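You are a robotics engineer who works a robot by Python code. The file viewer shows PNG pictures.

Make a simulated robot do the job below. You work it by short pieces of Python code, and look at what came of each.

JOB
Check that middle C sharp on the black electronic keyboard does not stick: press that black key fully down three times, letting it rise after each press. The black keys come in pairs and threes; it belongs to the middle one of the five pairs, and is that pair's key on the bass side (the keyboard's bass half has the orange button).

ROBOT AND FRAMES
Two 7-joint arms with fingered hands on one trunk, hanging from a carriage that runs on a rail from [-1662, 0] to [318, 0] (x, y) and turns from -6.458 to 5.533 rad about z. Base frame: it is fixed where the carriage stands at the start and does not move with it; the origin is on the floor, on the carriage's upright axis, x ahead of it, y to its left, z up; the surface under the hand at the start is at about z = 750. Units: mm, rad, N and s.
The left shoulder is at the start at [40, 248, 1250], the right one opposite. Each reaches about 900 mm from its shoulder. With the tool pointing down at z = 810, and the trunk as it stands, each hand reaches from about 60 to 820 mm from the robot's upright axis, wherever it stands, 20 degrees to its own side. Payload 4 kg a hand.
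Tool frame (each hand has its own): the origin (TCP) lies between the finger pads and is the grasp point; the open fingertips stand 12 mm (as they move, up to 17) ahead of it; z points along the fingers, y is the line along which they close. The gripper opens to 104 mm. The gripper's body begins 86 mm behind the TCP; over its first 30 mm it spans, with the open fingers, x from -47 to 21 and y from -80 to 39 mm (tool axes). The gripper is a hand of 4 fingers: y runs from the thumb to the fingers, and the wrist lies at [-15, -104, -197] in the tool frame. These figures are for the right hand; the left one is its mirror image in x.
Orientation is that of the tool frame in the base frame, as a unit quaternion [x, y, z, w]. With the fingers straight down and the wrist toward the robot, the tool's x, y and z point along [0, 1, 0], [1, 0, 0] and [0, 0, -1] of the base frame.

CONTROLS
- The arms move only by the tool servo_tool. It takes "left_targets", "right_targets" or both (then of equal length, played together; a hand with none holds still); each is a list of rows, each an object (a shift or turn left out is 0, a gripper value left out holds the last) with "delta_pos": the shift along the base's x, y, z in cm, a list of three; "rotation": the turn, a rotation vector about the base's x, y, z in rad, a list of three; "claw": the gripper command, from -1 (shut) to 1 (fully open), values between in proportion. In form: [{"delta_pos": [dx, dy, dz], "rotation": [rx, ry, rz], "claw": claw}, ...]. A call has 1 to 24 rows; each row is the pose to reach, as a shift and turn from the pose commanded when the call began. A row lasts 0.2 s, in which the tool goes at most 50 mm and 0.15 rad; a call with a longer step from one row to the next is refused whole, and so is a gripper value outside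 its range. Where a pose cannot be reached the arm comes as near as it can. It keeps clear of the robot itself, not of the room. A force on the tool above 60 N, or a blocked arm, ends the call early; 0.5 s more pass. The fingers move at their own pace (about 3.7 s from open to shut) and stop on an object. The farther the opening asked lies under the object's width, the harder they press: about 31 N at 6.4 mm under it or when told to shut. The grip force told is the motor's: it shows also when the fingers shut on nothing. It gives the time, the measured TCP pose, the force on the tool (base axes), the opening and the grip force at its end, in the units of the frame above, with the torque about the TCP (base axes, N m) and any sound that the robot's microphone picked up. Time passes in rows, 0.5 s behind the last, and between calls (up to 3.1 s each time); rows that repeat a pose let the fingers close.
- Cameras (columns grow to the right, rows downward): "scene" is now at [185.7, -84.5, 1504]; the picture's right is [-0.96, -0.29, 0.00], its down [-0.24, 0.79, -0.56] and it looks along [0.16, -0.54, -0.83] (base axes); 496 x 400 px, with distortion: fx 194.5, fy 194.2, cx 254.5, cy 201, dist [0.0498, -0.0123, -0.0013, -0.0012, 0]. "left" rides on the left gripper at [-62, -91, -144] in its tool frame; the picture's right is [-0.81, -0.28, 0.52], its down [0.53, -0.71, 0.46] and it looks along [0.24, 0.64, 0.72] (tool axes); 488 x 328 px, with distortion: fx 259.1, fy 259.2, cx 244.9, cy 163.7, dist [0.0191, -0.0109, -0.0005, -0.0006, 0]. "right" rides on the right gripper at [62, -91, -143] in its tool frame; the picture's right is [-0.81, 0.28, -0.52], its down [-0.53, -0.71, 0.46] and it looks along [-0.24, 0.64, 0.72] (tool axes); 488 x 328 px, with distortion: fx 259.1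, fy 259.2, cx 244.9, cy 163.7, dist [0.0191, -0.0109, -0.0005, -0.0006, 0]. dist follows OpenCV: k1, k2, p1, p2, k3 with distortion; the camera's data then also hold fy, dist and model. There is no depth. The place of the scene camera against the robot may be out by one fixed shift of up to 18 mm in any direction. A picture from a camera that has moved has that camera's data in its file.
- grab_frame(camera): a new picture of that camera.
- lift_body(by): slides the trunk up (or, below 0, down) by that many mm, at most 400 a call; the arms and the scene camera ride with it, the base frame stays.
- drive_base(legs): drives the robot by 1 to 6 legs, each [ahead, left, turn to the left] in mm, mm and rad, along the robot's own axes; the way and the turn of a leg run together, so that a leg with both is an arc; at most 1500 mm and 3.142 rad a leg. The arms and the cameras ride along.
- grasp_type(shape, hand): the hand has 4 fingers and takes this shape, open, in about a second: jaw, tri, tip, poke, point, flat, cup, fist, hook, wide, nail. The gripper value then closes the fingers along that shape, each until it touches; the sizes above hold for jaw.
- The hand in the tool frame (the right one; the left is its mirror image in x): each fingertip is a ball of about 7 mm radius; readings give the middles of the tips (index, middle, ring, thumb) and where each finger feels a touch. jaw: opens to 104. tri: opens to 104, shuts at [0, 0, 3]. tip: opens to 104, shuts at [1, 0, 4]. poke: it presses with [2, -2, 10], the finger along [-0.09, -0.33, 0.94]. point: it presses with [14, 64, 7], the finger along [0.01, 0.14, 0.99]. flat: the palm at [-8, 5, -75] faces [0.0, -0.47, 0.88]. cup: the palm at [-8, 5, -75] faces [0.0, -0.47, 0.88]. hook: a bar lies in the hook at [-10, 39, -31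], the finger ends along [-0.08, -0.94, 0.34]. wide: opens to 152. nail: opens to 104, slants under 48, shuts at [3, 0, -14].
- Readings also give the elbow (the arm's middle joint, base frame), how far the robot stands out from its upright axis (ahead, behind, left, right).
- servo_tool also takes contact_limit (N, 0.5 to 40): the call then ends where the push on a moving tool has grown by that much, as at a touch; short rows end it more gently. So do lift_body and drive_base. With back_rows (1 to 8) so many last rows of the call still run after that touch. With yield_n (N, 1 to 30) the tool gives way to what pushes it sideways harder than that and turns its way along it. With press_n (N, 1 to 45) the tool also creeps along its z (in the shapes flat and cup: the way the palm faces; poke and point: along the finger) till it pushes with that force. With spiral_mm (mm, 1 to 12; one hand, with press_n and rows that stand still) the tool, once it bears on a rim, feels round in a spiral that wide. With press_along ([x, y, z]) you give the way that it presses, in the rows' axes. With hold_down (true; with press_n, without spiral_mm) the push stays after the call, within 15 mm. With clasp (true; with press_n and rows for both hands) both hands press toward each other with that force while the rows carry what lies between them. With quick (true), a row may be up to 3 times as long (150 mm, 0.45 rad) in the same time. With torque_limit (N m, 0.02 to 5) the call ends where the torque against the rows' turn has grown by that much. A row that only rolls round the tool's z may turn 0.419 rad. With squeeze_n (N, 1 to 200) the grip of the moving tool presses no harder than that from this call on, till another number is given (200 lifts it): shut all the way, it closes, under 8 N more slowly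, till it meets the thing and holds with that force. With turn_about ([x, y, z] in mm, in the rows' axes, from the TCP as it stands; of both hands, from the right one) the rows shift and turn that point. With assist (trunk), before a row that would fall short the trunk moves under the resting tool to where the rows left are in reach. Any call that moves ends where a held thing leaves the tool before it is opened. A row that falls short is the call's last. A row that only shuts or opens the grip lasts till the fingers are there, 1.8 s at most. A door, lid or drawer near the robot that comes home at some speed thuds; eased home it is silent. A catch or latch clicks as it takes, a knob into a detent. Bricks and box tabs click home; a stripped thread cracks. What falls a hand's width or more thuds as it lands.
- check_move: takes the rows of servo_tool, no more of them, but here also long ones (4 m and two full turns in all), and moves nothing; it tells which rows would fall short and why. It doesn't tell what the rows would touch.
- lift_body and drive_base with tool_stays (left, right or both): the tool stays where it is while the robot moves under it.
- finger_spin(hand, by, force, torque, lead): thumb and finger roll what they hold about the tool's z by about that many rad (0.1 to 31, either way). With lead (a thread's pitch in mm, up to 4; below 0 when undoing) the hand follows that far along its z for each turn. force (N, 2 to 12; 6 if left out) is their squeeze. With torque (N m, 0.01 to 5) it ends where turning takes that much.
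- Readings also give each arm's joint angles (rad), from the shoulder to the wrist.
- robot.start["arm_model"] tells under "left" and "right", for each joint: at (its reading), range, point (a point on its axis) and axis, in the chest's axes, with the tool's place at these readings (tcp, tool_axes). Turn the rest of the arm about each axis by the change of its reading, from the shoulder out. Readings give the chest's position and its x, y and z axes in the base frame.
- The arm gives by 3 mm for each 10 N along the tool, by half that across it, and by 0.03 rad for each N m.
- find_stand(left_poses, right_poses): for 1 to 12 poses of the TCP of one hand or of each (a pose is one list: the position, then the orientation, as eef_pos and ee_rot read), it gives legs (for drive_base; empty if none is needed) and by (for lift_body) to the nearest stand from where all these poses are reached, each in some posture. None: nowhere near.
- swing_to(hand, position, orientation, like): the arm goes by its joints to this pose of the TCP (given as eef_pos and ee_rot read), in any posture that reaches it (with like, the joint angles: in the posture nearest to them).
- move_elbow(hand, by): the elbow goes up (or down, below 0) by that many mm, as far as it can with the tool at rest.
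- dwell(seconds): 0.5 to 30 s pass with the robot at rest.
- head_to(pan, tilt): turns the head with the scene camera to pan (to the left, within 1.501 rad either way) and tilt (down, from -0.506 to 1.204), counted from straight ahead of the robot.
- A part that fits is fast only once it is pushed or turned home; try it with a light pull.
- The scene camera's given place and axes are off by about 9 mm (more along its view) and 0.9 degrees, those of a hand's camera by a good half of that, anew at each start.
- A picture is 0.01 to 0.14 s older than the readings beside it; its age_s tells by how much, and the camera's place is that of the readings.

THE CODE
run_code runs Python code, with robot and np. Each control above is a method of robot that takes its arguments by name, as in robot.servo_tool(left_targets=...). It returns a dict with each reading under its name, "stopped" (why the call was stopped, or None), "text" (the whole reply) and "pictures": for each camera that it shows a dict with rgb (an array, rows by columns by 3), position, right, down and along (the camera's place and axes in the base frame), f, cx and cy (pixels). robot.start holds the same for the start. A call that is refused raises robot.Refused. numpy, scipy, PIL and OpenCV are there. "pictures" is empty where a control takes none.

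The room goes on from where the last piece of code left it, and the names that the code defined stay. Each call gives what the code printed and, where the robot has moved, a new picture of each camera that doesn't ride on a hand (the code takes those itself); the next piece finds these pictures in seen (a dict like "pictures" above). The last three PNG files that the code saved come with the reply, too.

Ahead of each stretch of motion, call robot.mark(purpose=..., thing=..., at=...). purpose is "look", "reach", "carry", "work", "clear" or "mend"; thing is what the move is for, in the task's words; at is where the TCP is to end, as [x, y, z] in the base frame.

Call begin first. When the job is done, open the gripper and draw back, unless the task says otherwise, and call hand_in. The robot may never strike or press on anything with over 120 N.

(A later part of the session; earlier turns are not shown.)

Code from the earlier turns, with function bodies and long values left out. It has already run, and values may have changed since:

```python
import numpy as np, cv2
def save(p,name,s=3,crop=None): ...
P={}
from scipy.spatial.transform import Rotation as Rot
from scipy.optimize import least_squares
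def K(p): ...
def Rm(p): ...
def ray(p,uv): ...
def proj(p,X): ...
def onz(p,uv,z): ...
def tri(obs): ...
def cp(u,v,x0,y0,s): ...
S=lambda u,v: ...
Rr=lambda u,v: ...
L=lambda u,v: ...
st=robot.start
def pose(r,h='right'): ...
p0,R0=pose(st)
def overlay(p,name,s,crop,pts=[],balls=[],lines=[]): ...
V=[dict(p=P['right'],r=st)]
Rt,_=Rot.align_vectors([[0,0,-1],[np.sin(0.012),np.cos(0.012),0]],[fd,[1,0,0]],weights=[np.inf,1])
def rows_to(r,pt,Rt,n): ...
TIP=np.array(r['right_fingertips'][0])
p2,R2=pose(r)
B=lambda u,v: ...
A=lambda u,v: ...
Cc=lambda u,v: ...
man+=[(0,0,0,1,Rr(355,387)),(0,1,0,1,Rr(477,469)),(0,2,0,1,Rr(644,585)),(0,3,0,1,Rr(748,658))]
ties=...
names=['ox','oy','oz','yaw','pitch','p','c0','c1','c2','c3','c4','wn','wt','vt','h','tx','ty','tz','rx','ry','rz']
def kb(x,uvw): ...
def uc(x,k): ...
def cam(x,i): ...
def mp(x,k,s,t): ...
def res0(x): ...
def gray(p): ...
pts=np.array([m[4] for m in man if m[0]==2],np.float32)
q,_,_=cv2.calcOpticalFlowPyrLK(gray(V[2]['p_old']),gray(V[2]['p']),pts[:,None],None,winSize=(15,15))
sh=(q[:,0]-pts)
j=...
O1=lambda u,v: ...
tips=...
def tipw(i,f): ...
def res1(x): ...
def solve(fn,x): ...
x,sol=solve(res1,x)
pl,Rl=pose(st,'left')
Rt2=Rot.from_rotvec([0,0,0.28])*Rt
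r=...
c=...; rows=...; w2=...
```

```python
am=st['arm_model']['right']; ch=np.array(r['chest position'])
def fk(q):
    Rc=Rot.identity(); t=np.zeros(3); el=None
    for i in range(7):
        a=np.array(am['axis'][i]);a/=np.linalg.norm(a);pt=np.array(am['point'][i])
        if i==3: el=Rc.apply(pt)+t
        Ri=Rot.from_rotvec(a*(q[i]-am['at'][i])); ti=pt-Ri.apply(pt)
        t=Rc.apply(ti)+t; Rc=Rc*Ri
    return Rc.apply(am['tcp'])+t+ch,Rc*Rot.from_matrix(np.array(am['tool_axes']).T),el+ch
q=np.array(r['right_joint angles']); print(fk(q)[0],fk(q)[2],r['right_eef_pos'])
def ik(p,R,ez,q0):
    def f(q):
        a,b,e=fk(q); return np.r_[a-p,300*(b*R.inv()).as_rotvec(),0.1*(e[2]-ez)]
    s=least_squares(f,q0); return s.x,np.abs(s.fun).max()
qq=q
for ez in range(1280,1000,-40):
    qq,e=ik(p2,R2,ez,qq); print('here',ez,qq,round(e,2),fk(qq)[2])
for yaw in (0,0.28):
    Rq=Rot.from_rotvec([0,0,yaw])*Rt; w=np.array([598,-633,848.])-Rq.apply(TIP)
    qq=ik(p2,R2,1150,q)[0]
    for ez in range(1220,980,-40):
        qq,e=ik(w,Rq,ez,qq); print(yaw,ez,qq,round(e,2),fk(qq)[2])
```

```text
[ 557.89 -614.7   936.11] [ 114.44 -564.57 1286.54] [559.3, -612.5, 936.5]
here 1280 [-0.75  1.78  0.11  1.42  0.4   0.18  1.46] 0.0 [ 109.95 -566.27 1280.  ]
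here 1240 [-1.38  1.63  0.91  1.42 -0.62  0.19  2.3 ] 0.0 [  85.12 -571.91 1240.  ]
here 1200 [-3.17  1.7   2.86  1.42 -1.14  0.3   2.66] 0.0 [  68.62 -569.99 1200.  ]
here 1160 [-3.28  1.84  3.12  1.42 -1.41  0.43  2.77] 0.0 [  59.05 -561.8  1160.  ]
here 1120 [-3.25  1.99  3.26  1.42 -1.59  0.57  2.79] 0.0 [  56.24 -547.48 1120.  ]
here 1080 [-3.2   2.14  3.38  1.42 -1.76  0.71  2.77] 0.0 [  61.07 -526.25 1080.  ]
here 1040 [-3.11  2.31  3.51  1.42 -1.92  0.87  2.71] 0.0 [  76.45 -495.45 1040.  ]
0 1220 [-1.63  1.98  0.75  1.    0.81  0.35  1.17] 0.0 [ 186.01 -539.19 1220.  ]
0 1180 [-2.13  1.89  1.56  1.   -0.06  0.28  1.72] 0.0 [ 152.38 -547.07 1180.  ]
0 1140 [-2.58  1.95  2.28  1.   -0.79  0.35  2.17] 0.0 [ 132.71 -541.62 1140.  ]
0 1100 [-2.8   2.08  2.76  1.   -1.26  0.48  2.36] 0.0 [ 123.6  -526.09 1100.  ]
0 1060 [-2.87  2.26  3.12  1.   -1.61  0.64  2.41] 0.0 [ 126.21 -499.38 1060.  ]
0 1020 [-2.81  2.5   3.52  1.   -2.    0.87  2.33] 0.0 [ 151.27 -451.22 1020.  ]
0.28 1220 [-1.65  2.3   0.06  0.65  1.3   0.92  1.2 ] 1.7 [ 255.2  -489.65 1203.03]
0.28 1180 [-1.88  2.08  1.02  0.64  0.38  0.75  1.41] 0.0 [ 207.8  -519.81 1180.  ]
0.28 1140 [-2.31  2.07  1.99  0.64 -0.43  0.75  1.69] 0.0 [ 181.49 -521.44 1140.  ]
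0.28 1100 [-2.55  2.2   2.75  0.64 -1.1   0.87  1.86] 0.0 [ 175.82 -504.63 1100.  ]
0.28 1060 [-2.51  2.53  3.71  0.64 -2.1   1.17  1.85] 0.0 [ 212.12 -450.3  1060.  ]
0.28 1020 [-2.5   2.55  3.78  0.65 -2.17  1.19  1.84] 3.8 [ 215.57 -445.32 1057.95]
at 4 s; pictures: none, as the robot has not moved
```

```python
for dz,dx in [(60,0),(100,0),(150,0),(200,0),(0,100),(0,150)]:
  for yaw in [0.28,0,-0.15]:
    Rq=Rot.from_rotvec([0,0,yaw])*Rt
    w2=np.array([598-dx,-633,869.+dz])-Rq.apply(TIP)
    rows=rows_to(r,w2,Rq,7)
    ex=[{'delta_pos':list(np.array(rows[-1]['delta_pos'])+[0,0,-d]),'rotation':rows[-1]['rotation']} for d in (1,2,3,4,5,6,7)]
    c=robot.check_move(right_targets=rows+ex);print(dz,dx,yaw,c['text'].split('\n')[0][:110])
```

```text
60 0 0.28 right hand would fall short: row 6, 7, 8, 9, 10, 11, 12, 13, 14 (row 6: joint 1 at its end (1 is at the should
60 0 0 right hand would fall short: row 11, 12, 13, 14 (row 11: joint 1 at its end (1 is at the shoulder); short by 1
60 0 -0.15 right hand would fall short: row 12, 13, 14 (row 12: joint 1 at its end (1 is at the shoulder); short by 5.0 m
100 0 0.28 right hand would fall short: row 10, 11, 12, 13, 14 (row 10: joint 1 at its end (1 is at the shoulder); short 
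100 0 0 every row is in reach
100 0 -0.15 every row is in reach
150 0 0.28 every row is in reach
150 0 0 every row is in reach
150 0 -0.15 every row is in reach
200 0 0.28 every row is in reach
200 0 0 every row is in reach
200 0 -0.15 every row is in reach
0 100 0.28 right hand would fall short: row 9, 10, 11, 12, 13, 14 (row 9: joint 1 at its end (1 is at the shoulder); shor
0 100 0 every row is in reach
0 100 -0.15 every row is in reach
0 150 0.28 every row is in reach
0 150 0 every row is in reach
0 150 -0.15 every row is in reach
at 4 s; pictures: scene
```

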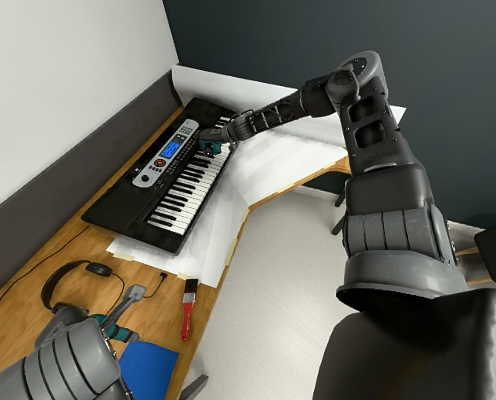

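```python
def show(r): print('\n'.join(l for l in r['text'].split('\n') if not l.startswith('left')))
Rt2=Rot.from_rotvec([0,0,0.2])*Rt
w2=np.array([598,-633,869.])-Rt2.apply(TIP)
robot.mark(purpose='reach',thing='middle C sharp key of the black electronic keyboard',at=[float(v) for v in w2])
r=robot.lift_body(by=-140,tool_stays='right'); print(r['text'])
g=robot.grab_frame(camera='right'); V.append(dict(p=g['pictures']['right'],r=r))
rows=rows_to(r,w2,Rt2,7)
c=robot.check_move(right_targets=rows+[{'delta_pos':list(np.array(rows[-1]['delta_pos'])+[0,0,-d]),'rotation':rows[-1]['rotation']} for d in (2,4,6)]);print(c['text'])
if r['stopped'] is None and 'every row is in reach' in c['text']:
    r=robot.servo_tool(right_targets=rows); show(r)
    g=robot.grab_frame(camera='right')
    V.append(dict(p=g['pictures']['right'],r=r)); n=len(V)-1
    save(V[-1]['p'],'r3.png',3)
    print(n,w2,tipw(n,0))
    overlay(cam(x,n),'a.png',8,(130,160,300,328),balls=[(tipw(n,0),7)],lines=[(kb(x,[uc(x,10)+s*x[12]/2,x[13],x[14]]),kb(x,[uc(x,10)+s*x[12]/2,80,x[14]])) for s in (-1,1)])
    overlay(cam(x,n),'b.png',8,(0,100,170,280))
```

```text
t: 6.8
left_eef_pos: [459.5, -22.7, 902.4]
left_ee_rot: [0.707, 0.707, 0.0, 0.001]
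left_ft_force: [0.3, -0.5, 1.1]
left_wrist_torque: [0.01, 0.0, 0.0]
left_opening: 103.6
left_finger_force: 0.0
left_shape: jaw
left_fingertips: [[-5.9, 56.7, 2.9], [10.9, 58.6, 4.1], [28.3, 60.0, -0.3], [0.3, -59.3, 2.0]]
left_joint angles: [0.487, -0.14, -0.703, 2.044, -0.23, -2.002, 0.592]
left_elbow: [207.7, 182.3, 839.9]
right_eef_pos: [557.8, -614.3, 937.4]
right_ee_rot: [0.705, 0.687, 0.152, 0.087]
right_ft_force: [0.3, -0.1, -1.4]
right_wrist_torque: [0.0, 0.01, -0.03]
right_opening: 0.1
right_finger_force: 0.1
right_shape: poke
right_fingertips: [[1.7, -1.3, 3.1], [-8.7, -3.6, -47.3], [-24.9, -6.7, -55.0], [6.3, -4.3, -40.7]]
right_joint angles: [-0.253, 2.14, -0.421, 1.539, 0.583, 0.295, 1.607]
right_elbow: [106.8, -528.4, 1262.7]
trunk travel left (down, up): [-232.0, 531.0]
robot x, y, heading: [1.1, -0.0, -0.001]
stands out: [590.0, 94.0, 312.0, 685.0]
chest position: [0.9, -0.1, 1110.5]
chest axes: [[1.0, 0.0, 0.0], [0.0, 1.0, 0.0], [0.0, 0.0, 1.0]]
head pan, tilt: [-1.276, 0.977]
every row is in reach
right fingertips at the last pose, as now bent (base frame): [[598.0, -632.0, 809.0], [582.0, -650.0, 854.0], [580.0, -667.0, 859.0], [581.0, -634.0, 849.0]]
t: 8.7
right_eef_pos: [598.3, -633.7, 871.4]
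right_ee_rot: [0.634, 0.755, 0.154, 0.075]
right_ft_force: [-0.4, 0.4, -0.2]
right_wrist_torque: [-0.02, 0.02, 0.01]
right_opening: 0.1
right_finger_force: 0.1
right_shape: poke
right_fingertips: [[1.7, -1.3, 3.1], [-8.7, -3.6, -47.3], [-24.9, -6.7, -55.0], [6.3, -4.3, -40.7]]
right_joint angles: [-0.845, 2.063, 0.016, 1.121, 0.541, 0.588, 1.527]
right_elbow: [174.6, -534.2, 1189.1]
right joints allow a turn about the tool's z of: [1.047, -0.349]
trunk travel left (down, up): [-232.0, 531.0]
robot x, y, heading: [1.1, -0.0, -0.001]
stands out: [634.0, 94.0, 312.0, 736.0]
chest position: [0.9, -0.1, 1110.5]
chest axes: [[1.0, 0.0, 0.0], [0.0, 1.0, 0.0], [0.0, 0.0, 1.0]]
head pan, tilt: [-1.276, 0.977]
4 [ 598.57 -634.92  872.19] [ 597.73 -631.8   868.2 ]
at 9 s; pictures: scene, r3.png, a.png, b.png
```

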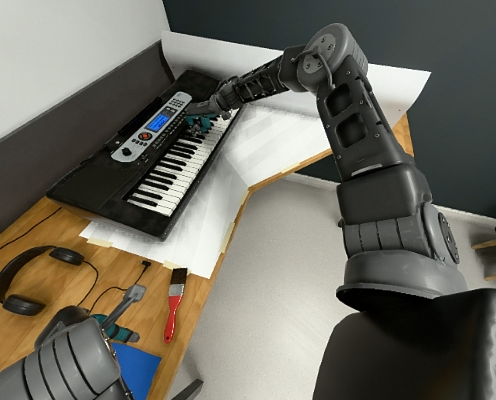

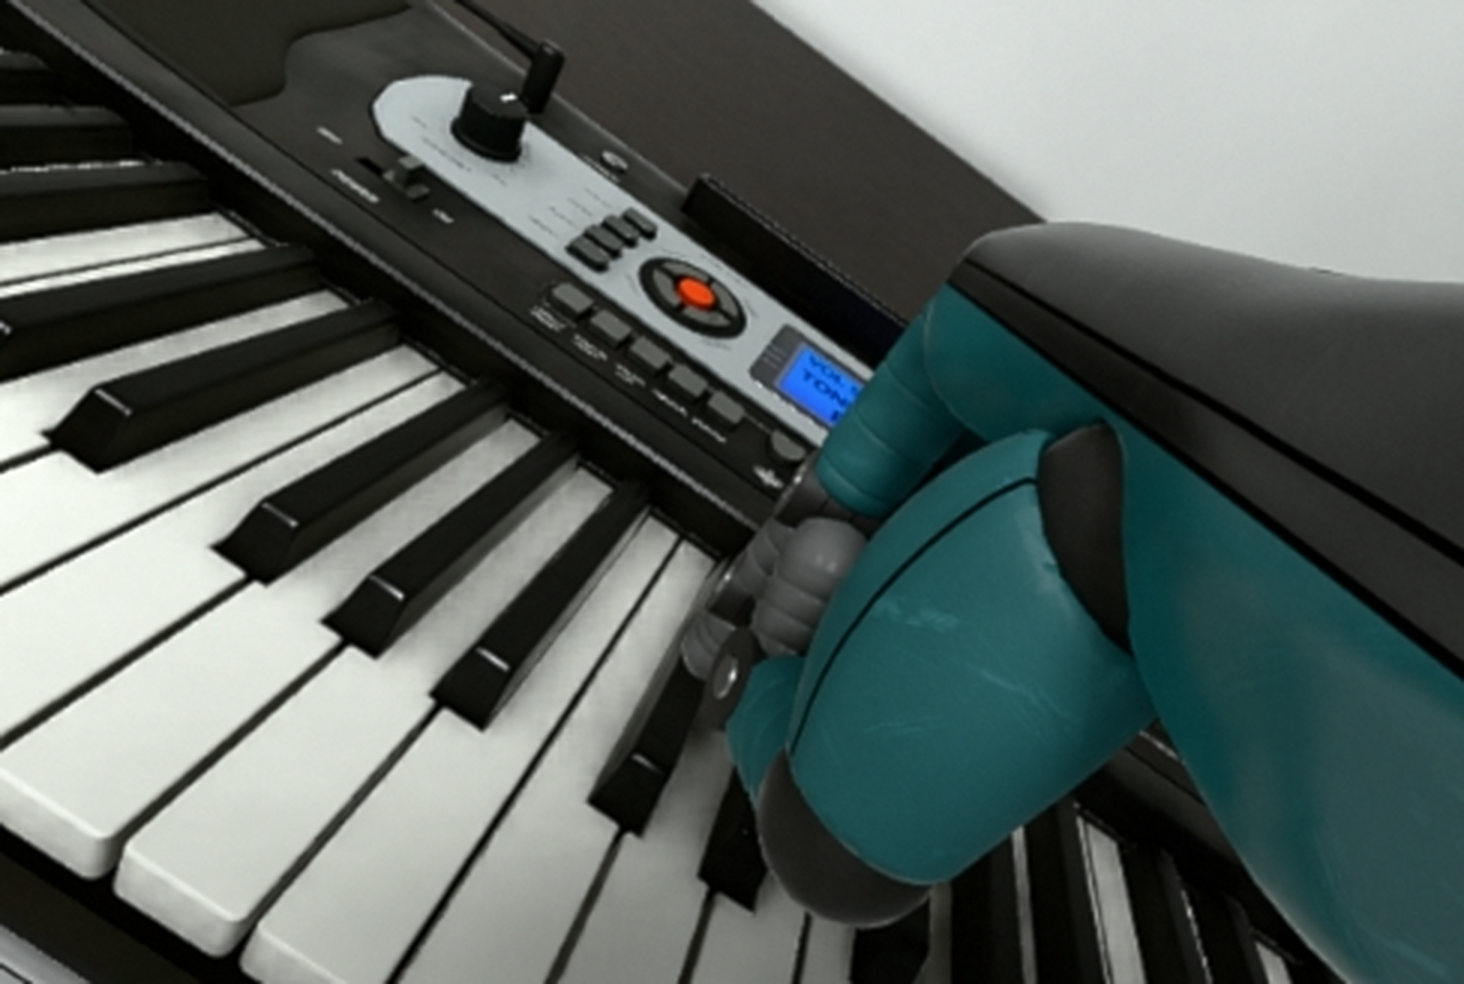

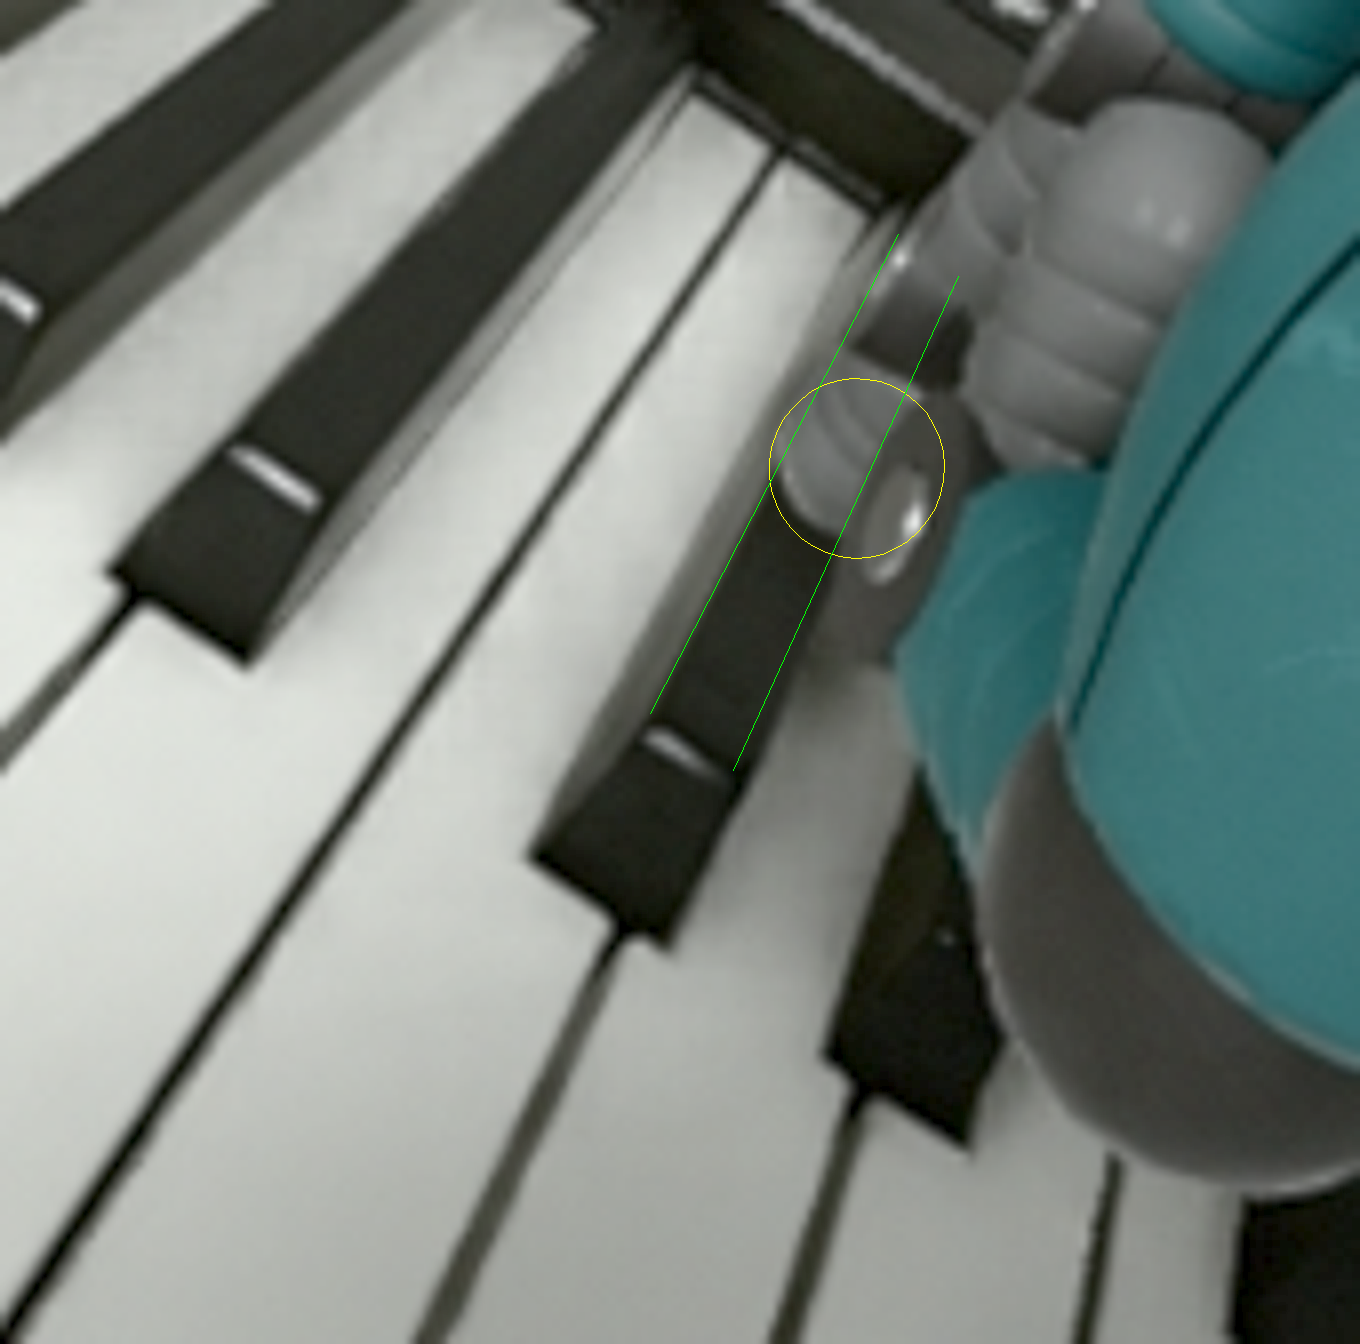

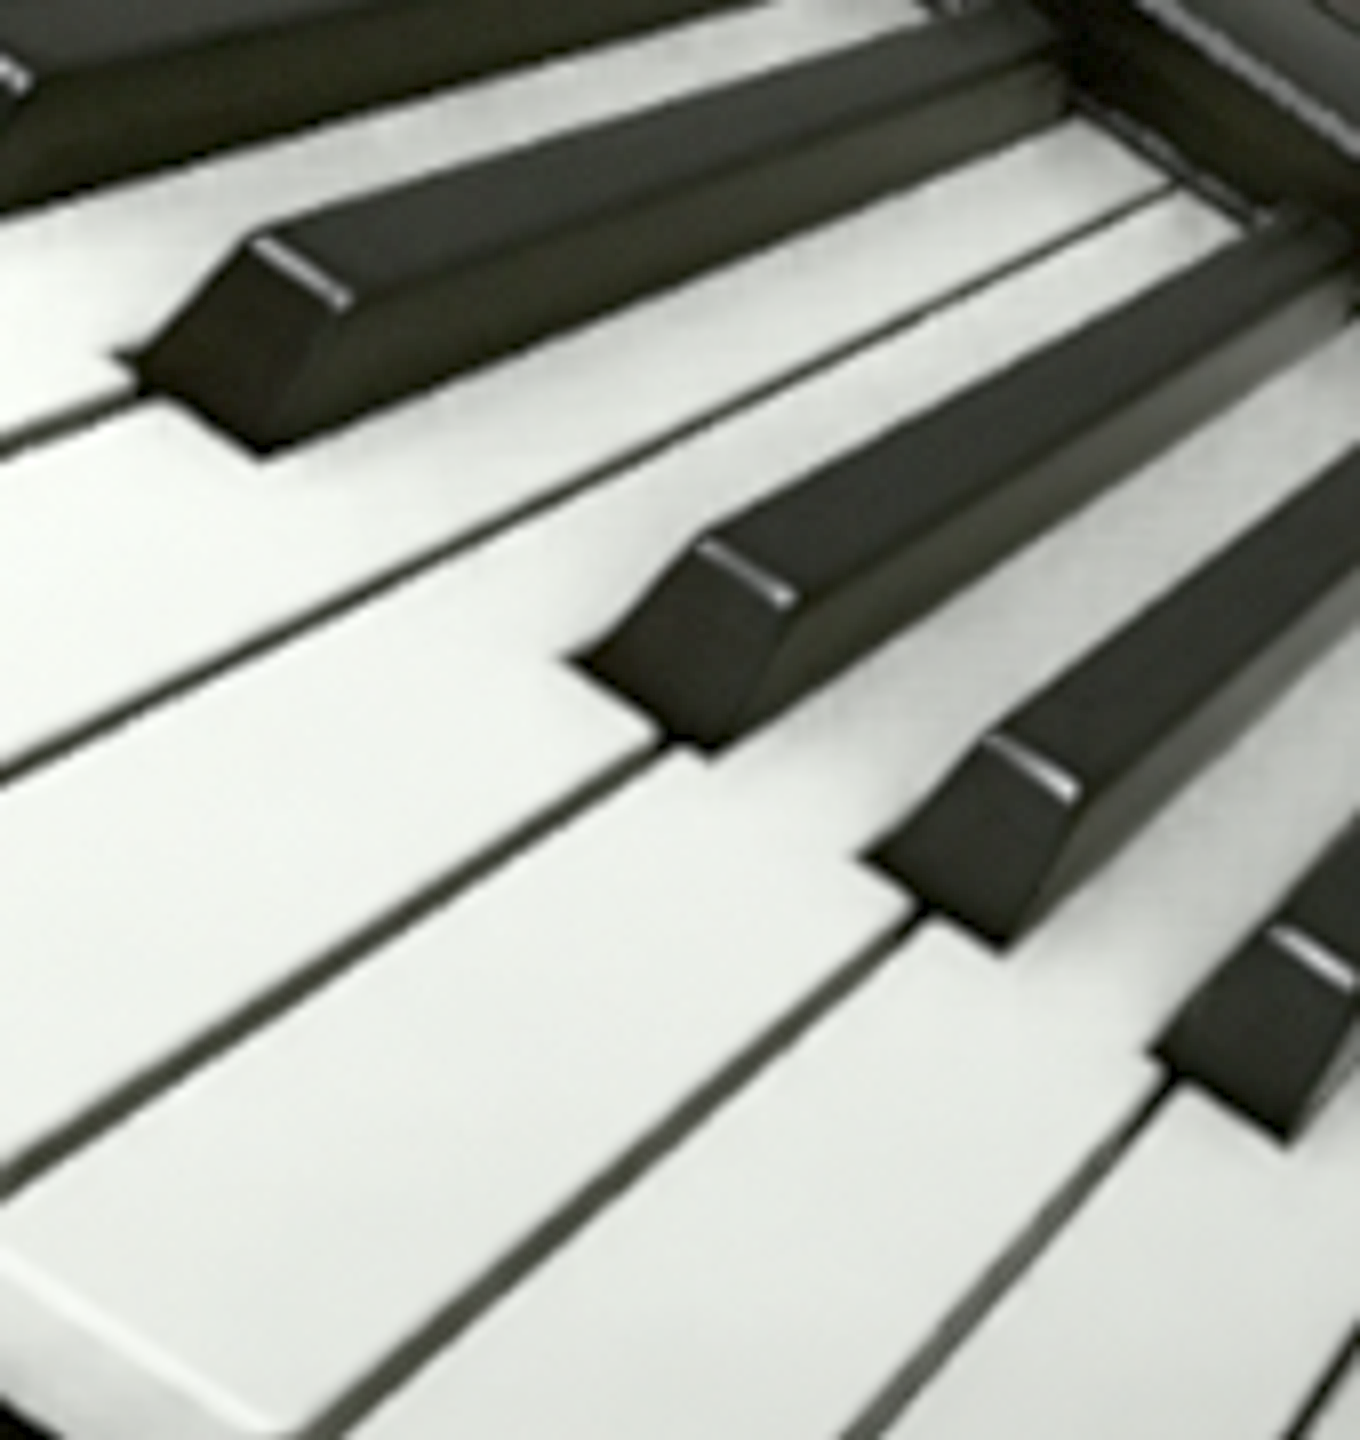

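```python
for i,v in enumerate(V):
    p,R=pose(v['r']); print(i,R.inv().apply(v['p']['position']-p),(R.inv().apply(Rm(v['p']))*100).ravel(),proj(v['p'],p+R.apply(TIP)))
g=robot.grab_frame(camera='right'); pn=g['pictures']['right']
print(pn['position'],V[4]['p']['position'],(Rm(pn)-Rm(V[4]['p'])).ravel()*1000)
A4=lambda u,v:cp(u,v,130,160,8); B4=lambda u,v:cp(u,v,0,100,8)
m4=[]
for k,l,rr,tl,tr in [(6,(105,355),(260,466),(254,237),(352,304)),(7,(555,657),(707,765),(696,540),(795,604)),(8,(852,857),(1002,959),(982,735),(1080,798))]:
    m4+=[(4,k,-1,0,B4(*l)),(4,k,1,0,B4(*rr)),(4,k,-1,1,B4(*tl)),(4,k,1,1,B4(*tr))]
for k,l,rr,tl,tr in [(9,(102,572),(247,671),(230,449),(322,506)),(10,(524,858),(669,955),(647,733),(733,790))]:
    m4+=[(4,k,-1,0,A4(*l)),(4,k,1,0,A4(*rr)),(4,k,-1,1,A4(*tl)),(4,k,1,1,A4(*tr))]
m4+=[(4,11,-1,0,A4(821,1056)),(4,11,1,0,A4(972,1156))]
pts=np.array([m[4] for m in m4],np.float32)
q,_,_=cv2.calcOpticalFlowPyrLK(gray(V[4]['p']),gray(pn),pts[:,None],None,winSize=(15,15))
print('shift',(q[:,0]-pts).mean(0),(q[:,0]-pts).std(0))
```

```text
0 [  62.9   -92.1  -143.36] [-81.1   27.44 -51.66 -53.23 -71.29  45.67 -24.31  64.54  72.42] [[243.28 213.85]]
1 [  62.9   -92.   -143.36] [-81.11  27.43 -51.65 -53.22 -71.28  45.69 -24.3   64.55  72.41] [[243.25 214.02]]
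2 [  61.93  -92.8  -144.32] [-80.93  27.58 -51.84 -53.39 -71.34  45.4  -24.46  64.43  72.46] [[241.39 212.26]]
3 [  63.83  -91.52 -144.46] [-81.11  27.42 -51.67 -53.17 -71.39  45.57 -24.38  64.43  72.47] [[243.3  215.32]]
4 [  62.14  -90.2  -143.75] [-80.98  27.61 -51.75 -53.38 -71.27  45.5  -24.32  64.48  72.46] [[241.25 215.62]]
[ 458.3 -606.1  982.3] [ 458.3 -606.1  982.3] [0. 0. 0. 0. 0. 0. 0. 0. 0.]
shift [ 0.08 -0.07] [0.16 0.14]
at 9 s; pictures: none, as the robot has not moved
```

```python
man=[m for m in man if m[0]!=4]+m4
cpos=np.array([62.4,-91.3,-143.4]); Mt=np.mean([pose(v['r'])[1].inv().apply(Rm(v['p'])) for v in V],0)
def tipw(i,f):
    p=V[i]['p']; return p['position']+Rm(p).T@(Mt@(np.array(V[i]['r']['right_fingertips'][f])-cpos))
cam0=cam
vi={0:21,2:27}
def cam(x,i):
    p=cam0(x,i)
    if i in vi:
        j=vi[i]; p['position']=p['position']+x[j:j+3]
        p['right'],p['down'],p['along']=Rot.from_rotvec(x[j+3:j+6]).as_matrix()@Rm(p)
    p['f']=p['f']*(1+x[33]);p['fy']=p['fy']*(1+x[33])
    return p
names+=['a']*12+['fs']
def res2(x): return np.r_[res1(x),x[21:24]/0.8,x[24:27]/0.0015,x[27:30]/0.8,x[30:33]/0.0015,x[33]/0.005]
x,sol=solve(res2,np.r_[x[:21],np.zeros(13)])
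print('tip',tipw(4,0))
C=cam(x,4); o,d=ray(C,tips[3][2]); L0=np.linalg.norm(tipw(4,0)-o)
for dl in (-6,0,6): print(dl,o+d*(L0+dl))
print('key line',kb(x,[[uc(x,10),v,x[14]] for v in (10,24,40)]))
T4=o+d*L0
overlay(C,'a.png',12,(180,180,280,300),balls=[(T4,7),(np.r_[T4[:2],x[2]+x[14]+7],7)],pts=[np.r_[T4[:2],x[2]+x[14]]],lines=[(kb(x,[uc(x,10)+s*x[12]/2,x[13],x[14]]),kb(x,[uc(x,10)+s*x[12]/2,80,x[14]])) for s in (-1,1)])
```

```text
ox 575.3289±1.8069 | oy -299.2030±1.2764 | oz 839.3313±1.3935 | yaw -0.0066±0.0037 | pitch 0.0000±0.0040 | p 22.4591±0.0868 | c0 19.7725±0.3399 | c1 47.6807±0.3802 | c2 86.4643±0.4626 | c3 112.2954±0.5277 | c4 138.1428±0.6244 | wn 13.3497±0.1036 | wt 8.2223±0.1071 | vt 7.7783±0.1533 | h 9.9652±0.1927 | tx 2.1491±0.5350 | ty -0.6950±0.7921 | tz 12.6902±2.0289 | rx 0.0080±0.0030 | ry -0.0018±0.0028 | rz 0.0060±0.0030 | a -0.6242±0.6794 | a -0.2236±0.6373 | a -0.7764±0.6957 | a -0.0001±0.0014 | a -0.0001±0.0014 | a -0.0003±0.0013 | a -0.6972±0.3545 | a -0.7474±0.4337 | a -0.2203±0.3552 | a 0.0019±0.0013 | a 0.0001±0.0013 | a 0.0007±0.0010 | fs -0.0004±0.0042
rms 0.7255821055600902 press point [ 597.12 -633.55  849.3 ] ± [1.75 0.73 1.38]
tip [ 598.7  -631.93  868.86]
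-6 [ 594.4  -630.4   872.82]
0 [ 598.94 -631.22  868.99]
6 [ 603.48 -632.04  865.15]
key line [[ 583.12 -633.46  849.3 ]
 [ 597.12 -633.55  849.3 ]
 [ 613.12 -633.66  849.3 ]]
at 9 s; pictures: a.png
```

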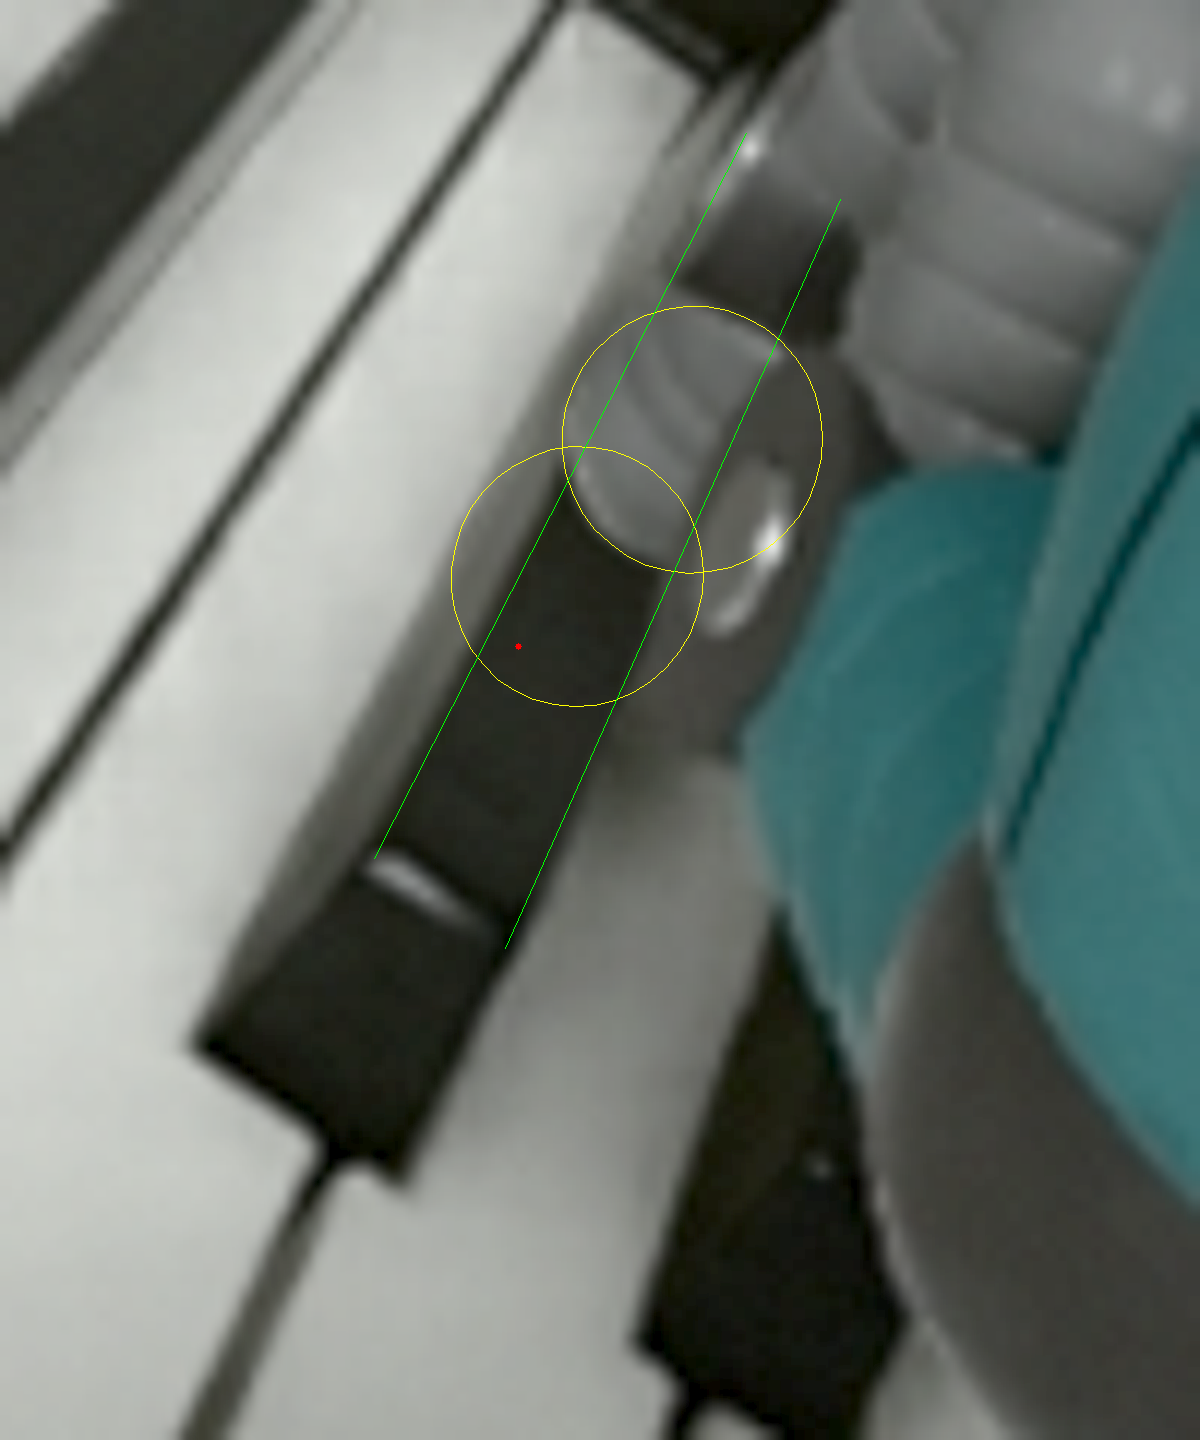

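```python
ph,_=pose(r)
robot.mark(purpose='work',thing='middle C sharp key: first press, fully down',at=[float(ph[0]-2),float(ph[1]-2.2),float(ph[2]-21)])
zs=[3,7,10]+list(np.arange(11.5,27,1.5))
rows=[{'delta_pos':[-0.2*min(1,z/7),-0.22*min(1,z/7),-float(z)/10]} for z in zs]
r=robot.servo_tool(right_targets=rows,contact_limit=3.5); show(r)
g=robot.grab_frame(camera='right'); V.append(dict(p=g['pictures']['right'],r=r)); n=len(V)-1
print(tipw(n,0))
def keyview(n,name): overlay(cam(x,n),name,10,(150,150,280,290),lines=[(kb(x,[uc(x,10)+s*x[12]/2,x[13],x[14]]),kb(x,[uc(x,10)+s*x[12]/2,80,x[14]])) for s in (-1,1)])
save(V[n]['p'],'r5.png',3); keyview(n,'a.png')
```

```text
t: 12.4
right_eef_pos: [597.0, -635.4, 847.0]
right_ee_rot: [0.634, 0.754, 0.154, 0.075]
right_ft_force: [-0.7, -0.1, 0.9]
right_wrist_torque: [0.0, -0.03, 0.02]
right_opening: 0.1
right_finger_force: 0.1
right_shape: poke
right_fingertips: [[1.7, 5.1, 4.1], [-8.7, -3.6, -47.3], [-24.9, -6.7, -55.0], [6.3, -4.3, -40.7]]
right_touch: [[2.7, 4.9, 11.5], -, -, -]
right_joint angles: [-0.942, 2.042, 0.089, 1.089, 0.569, 0.588, 1.478]
right_elbow: [178.4, -534.9, 1174.1]
right joints allow a turn about the tool's z of: [2.443, -0.175]
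trunk travel left (down, up): [-232.0, 531.0]
robot x, y, heading: [1.1, -0.0, -0.001]
stands out: [632.0, 94.0, 312.0, 741.0]
chest position: [0.9, -0.3, 1110.4]
chest axes: [[1.0, 0.0, 0.0], [0.0, 1.0, -0.0001], [0.0, 0.0001, 1.0]]
head pan, tilt: [-1.276, 0.977]
heard: click
stopped in row 14 (right hand): the force on the tool changed by as much as was asked; the commanded pose now lies on the row's line, as far along as the tool got
[ 602.24 -634.41  845.74]
at 12 s; pictures: scene, r5.png, a.png
```

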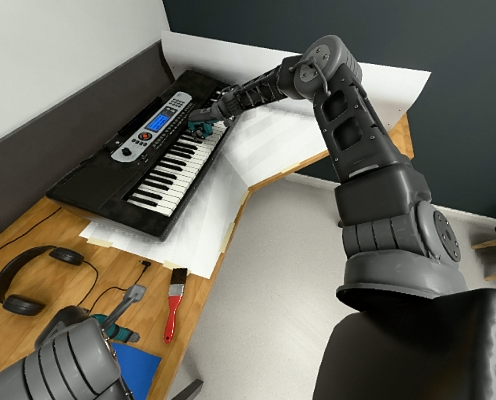

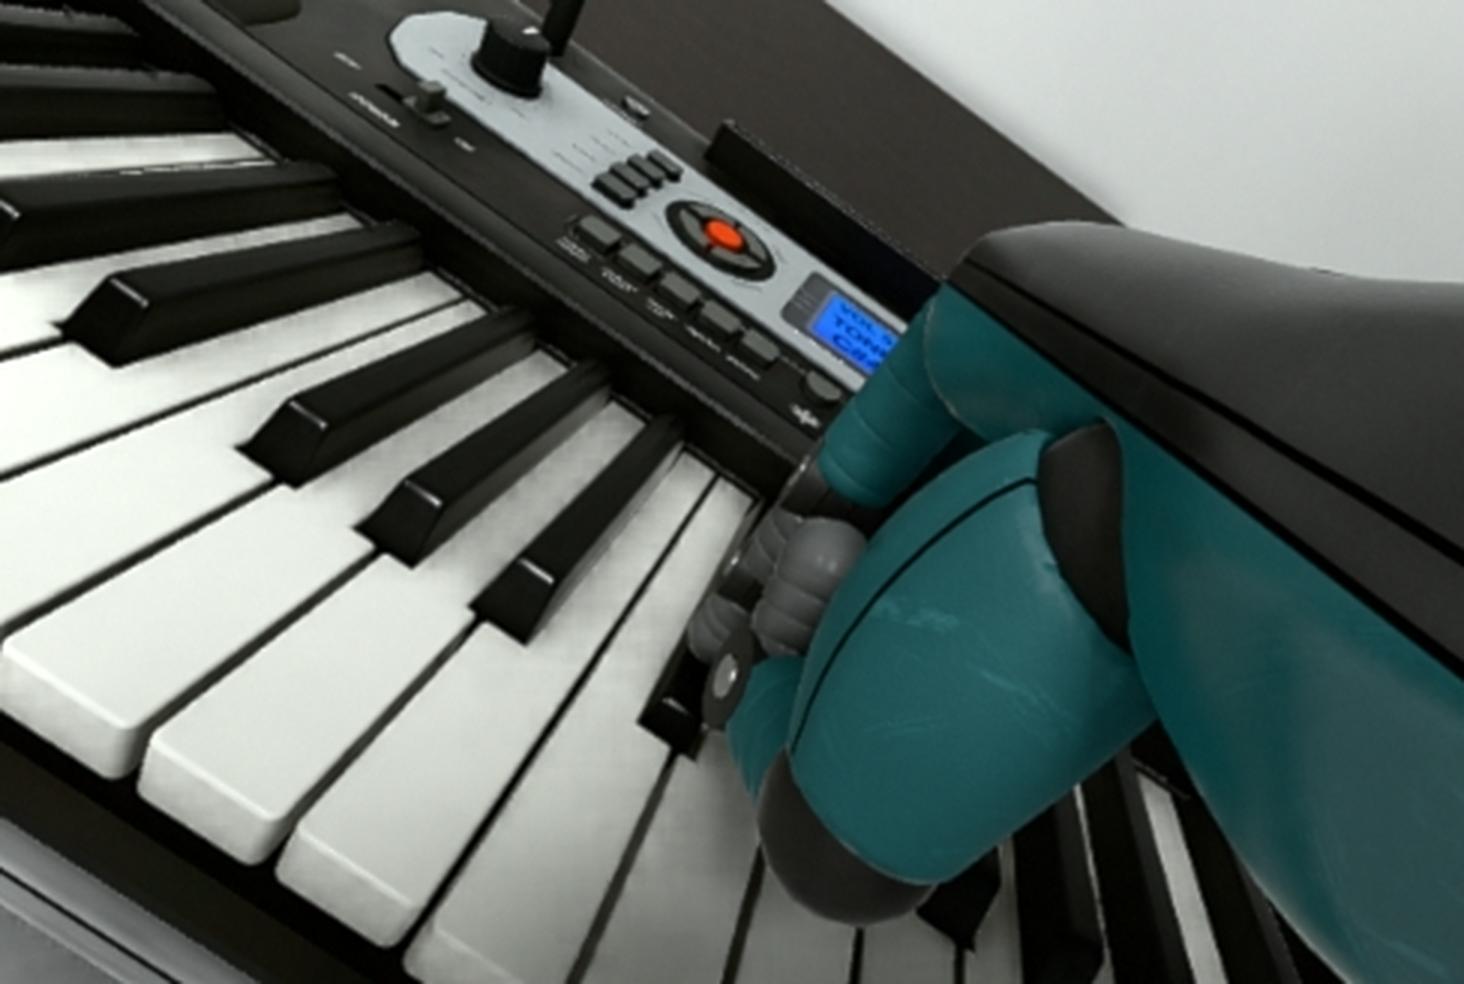

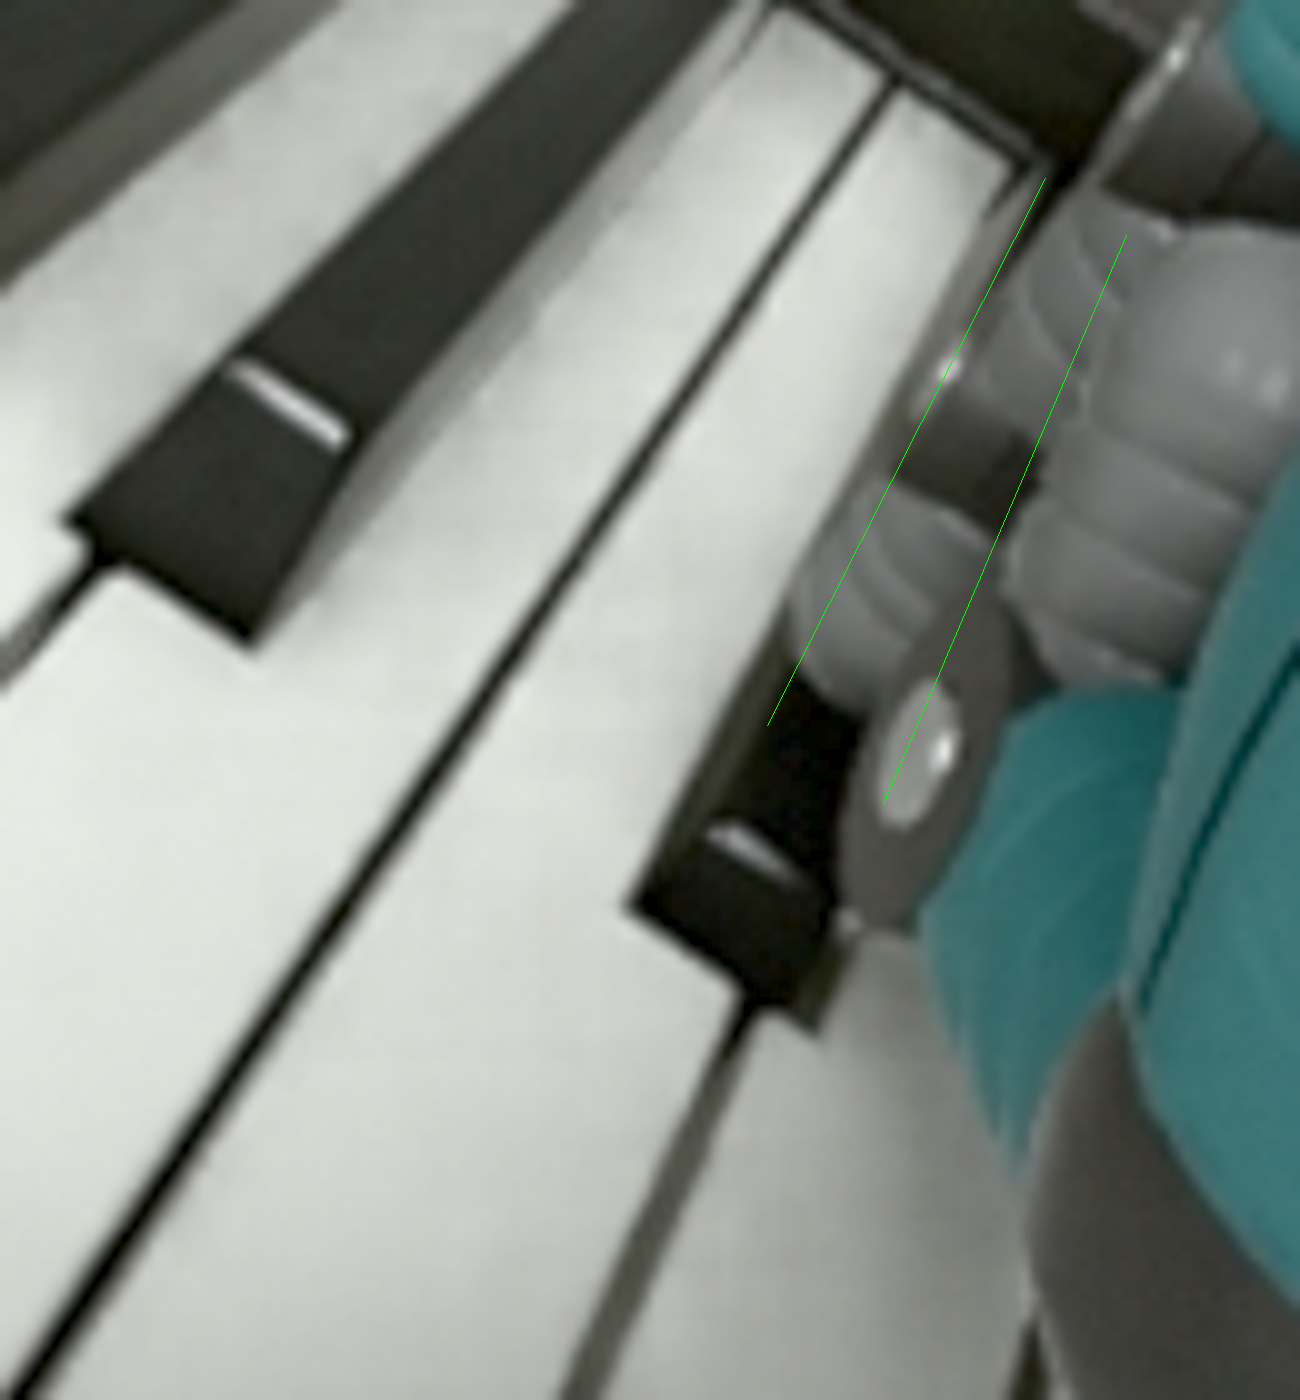

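```python
K5=lambda u,v:cp(u,v,150,150,10)
C=cam(x,5)
def onx(p,uv,X):
    o,d=ray(p,uv); return o+d*(X-o[0])/d[0]
print('A#3 top L',onx(C,K5(230,365),mp(x,9,-1,1)[0,0]),mp(x,9,-1,1))
print('C#4 top L',onx(C,K5(712,826),mp(x,10,-1,1)[0,0]),onx(C,K5(712,826),mp(x,10,-1,1)[0,0]-0.7),mp(x,10,-1,1))
print('notch',onz(C,K5(619,908),x[2]),mp(x,10,-1,0),onz(C,K5(817,1042),x[2]),mp(x,10,1,0))
g=robot.grab_frame(camera='right'); V.append(dict(p=g['pictures']['right'],r=r))
keyview(6,'a.png'); save(V[6]['p'],'d.png',14,(255,85,320,140))
save(seen['scene'],'s.png',12,(130,90,230,170))
```

```text
A#3 top L [ 581.18 -591.98  848.81] [[ 581.18 -590.49  849.3 ]]
C#4 top L [ 580.92 -630.63  840.23] [ 580.22 -630.51  840.93] [[ 580.92 -629.34  849.3 ]]
notch [ 572.48 -628.08  839.33] [[ 573.16 -626.72  839.33]] [ 572.44 -641.87  839.33] [[ 573.07 -640.07  839.33]]
at 12 s; pictures: a.png, d.png, s.png
```

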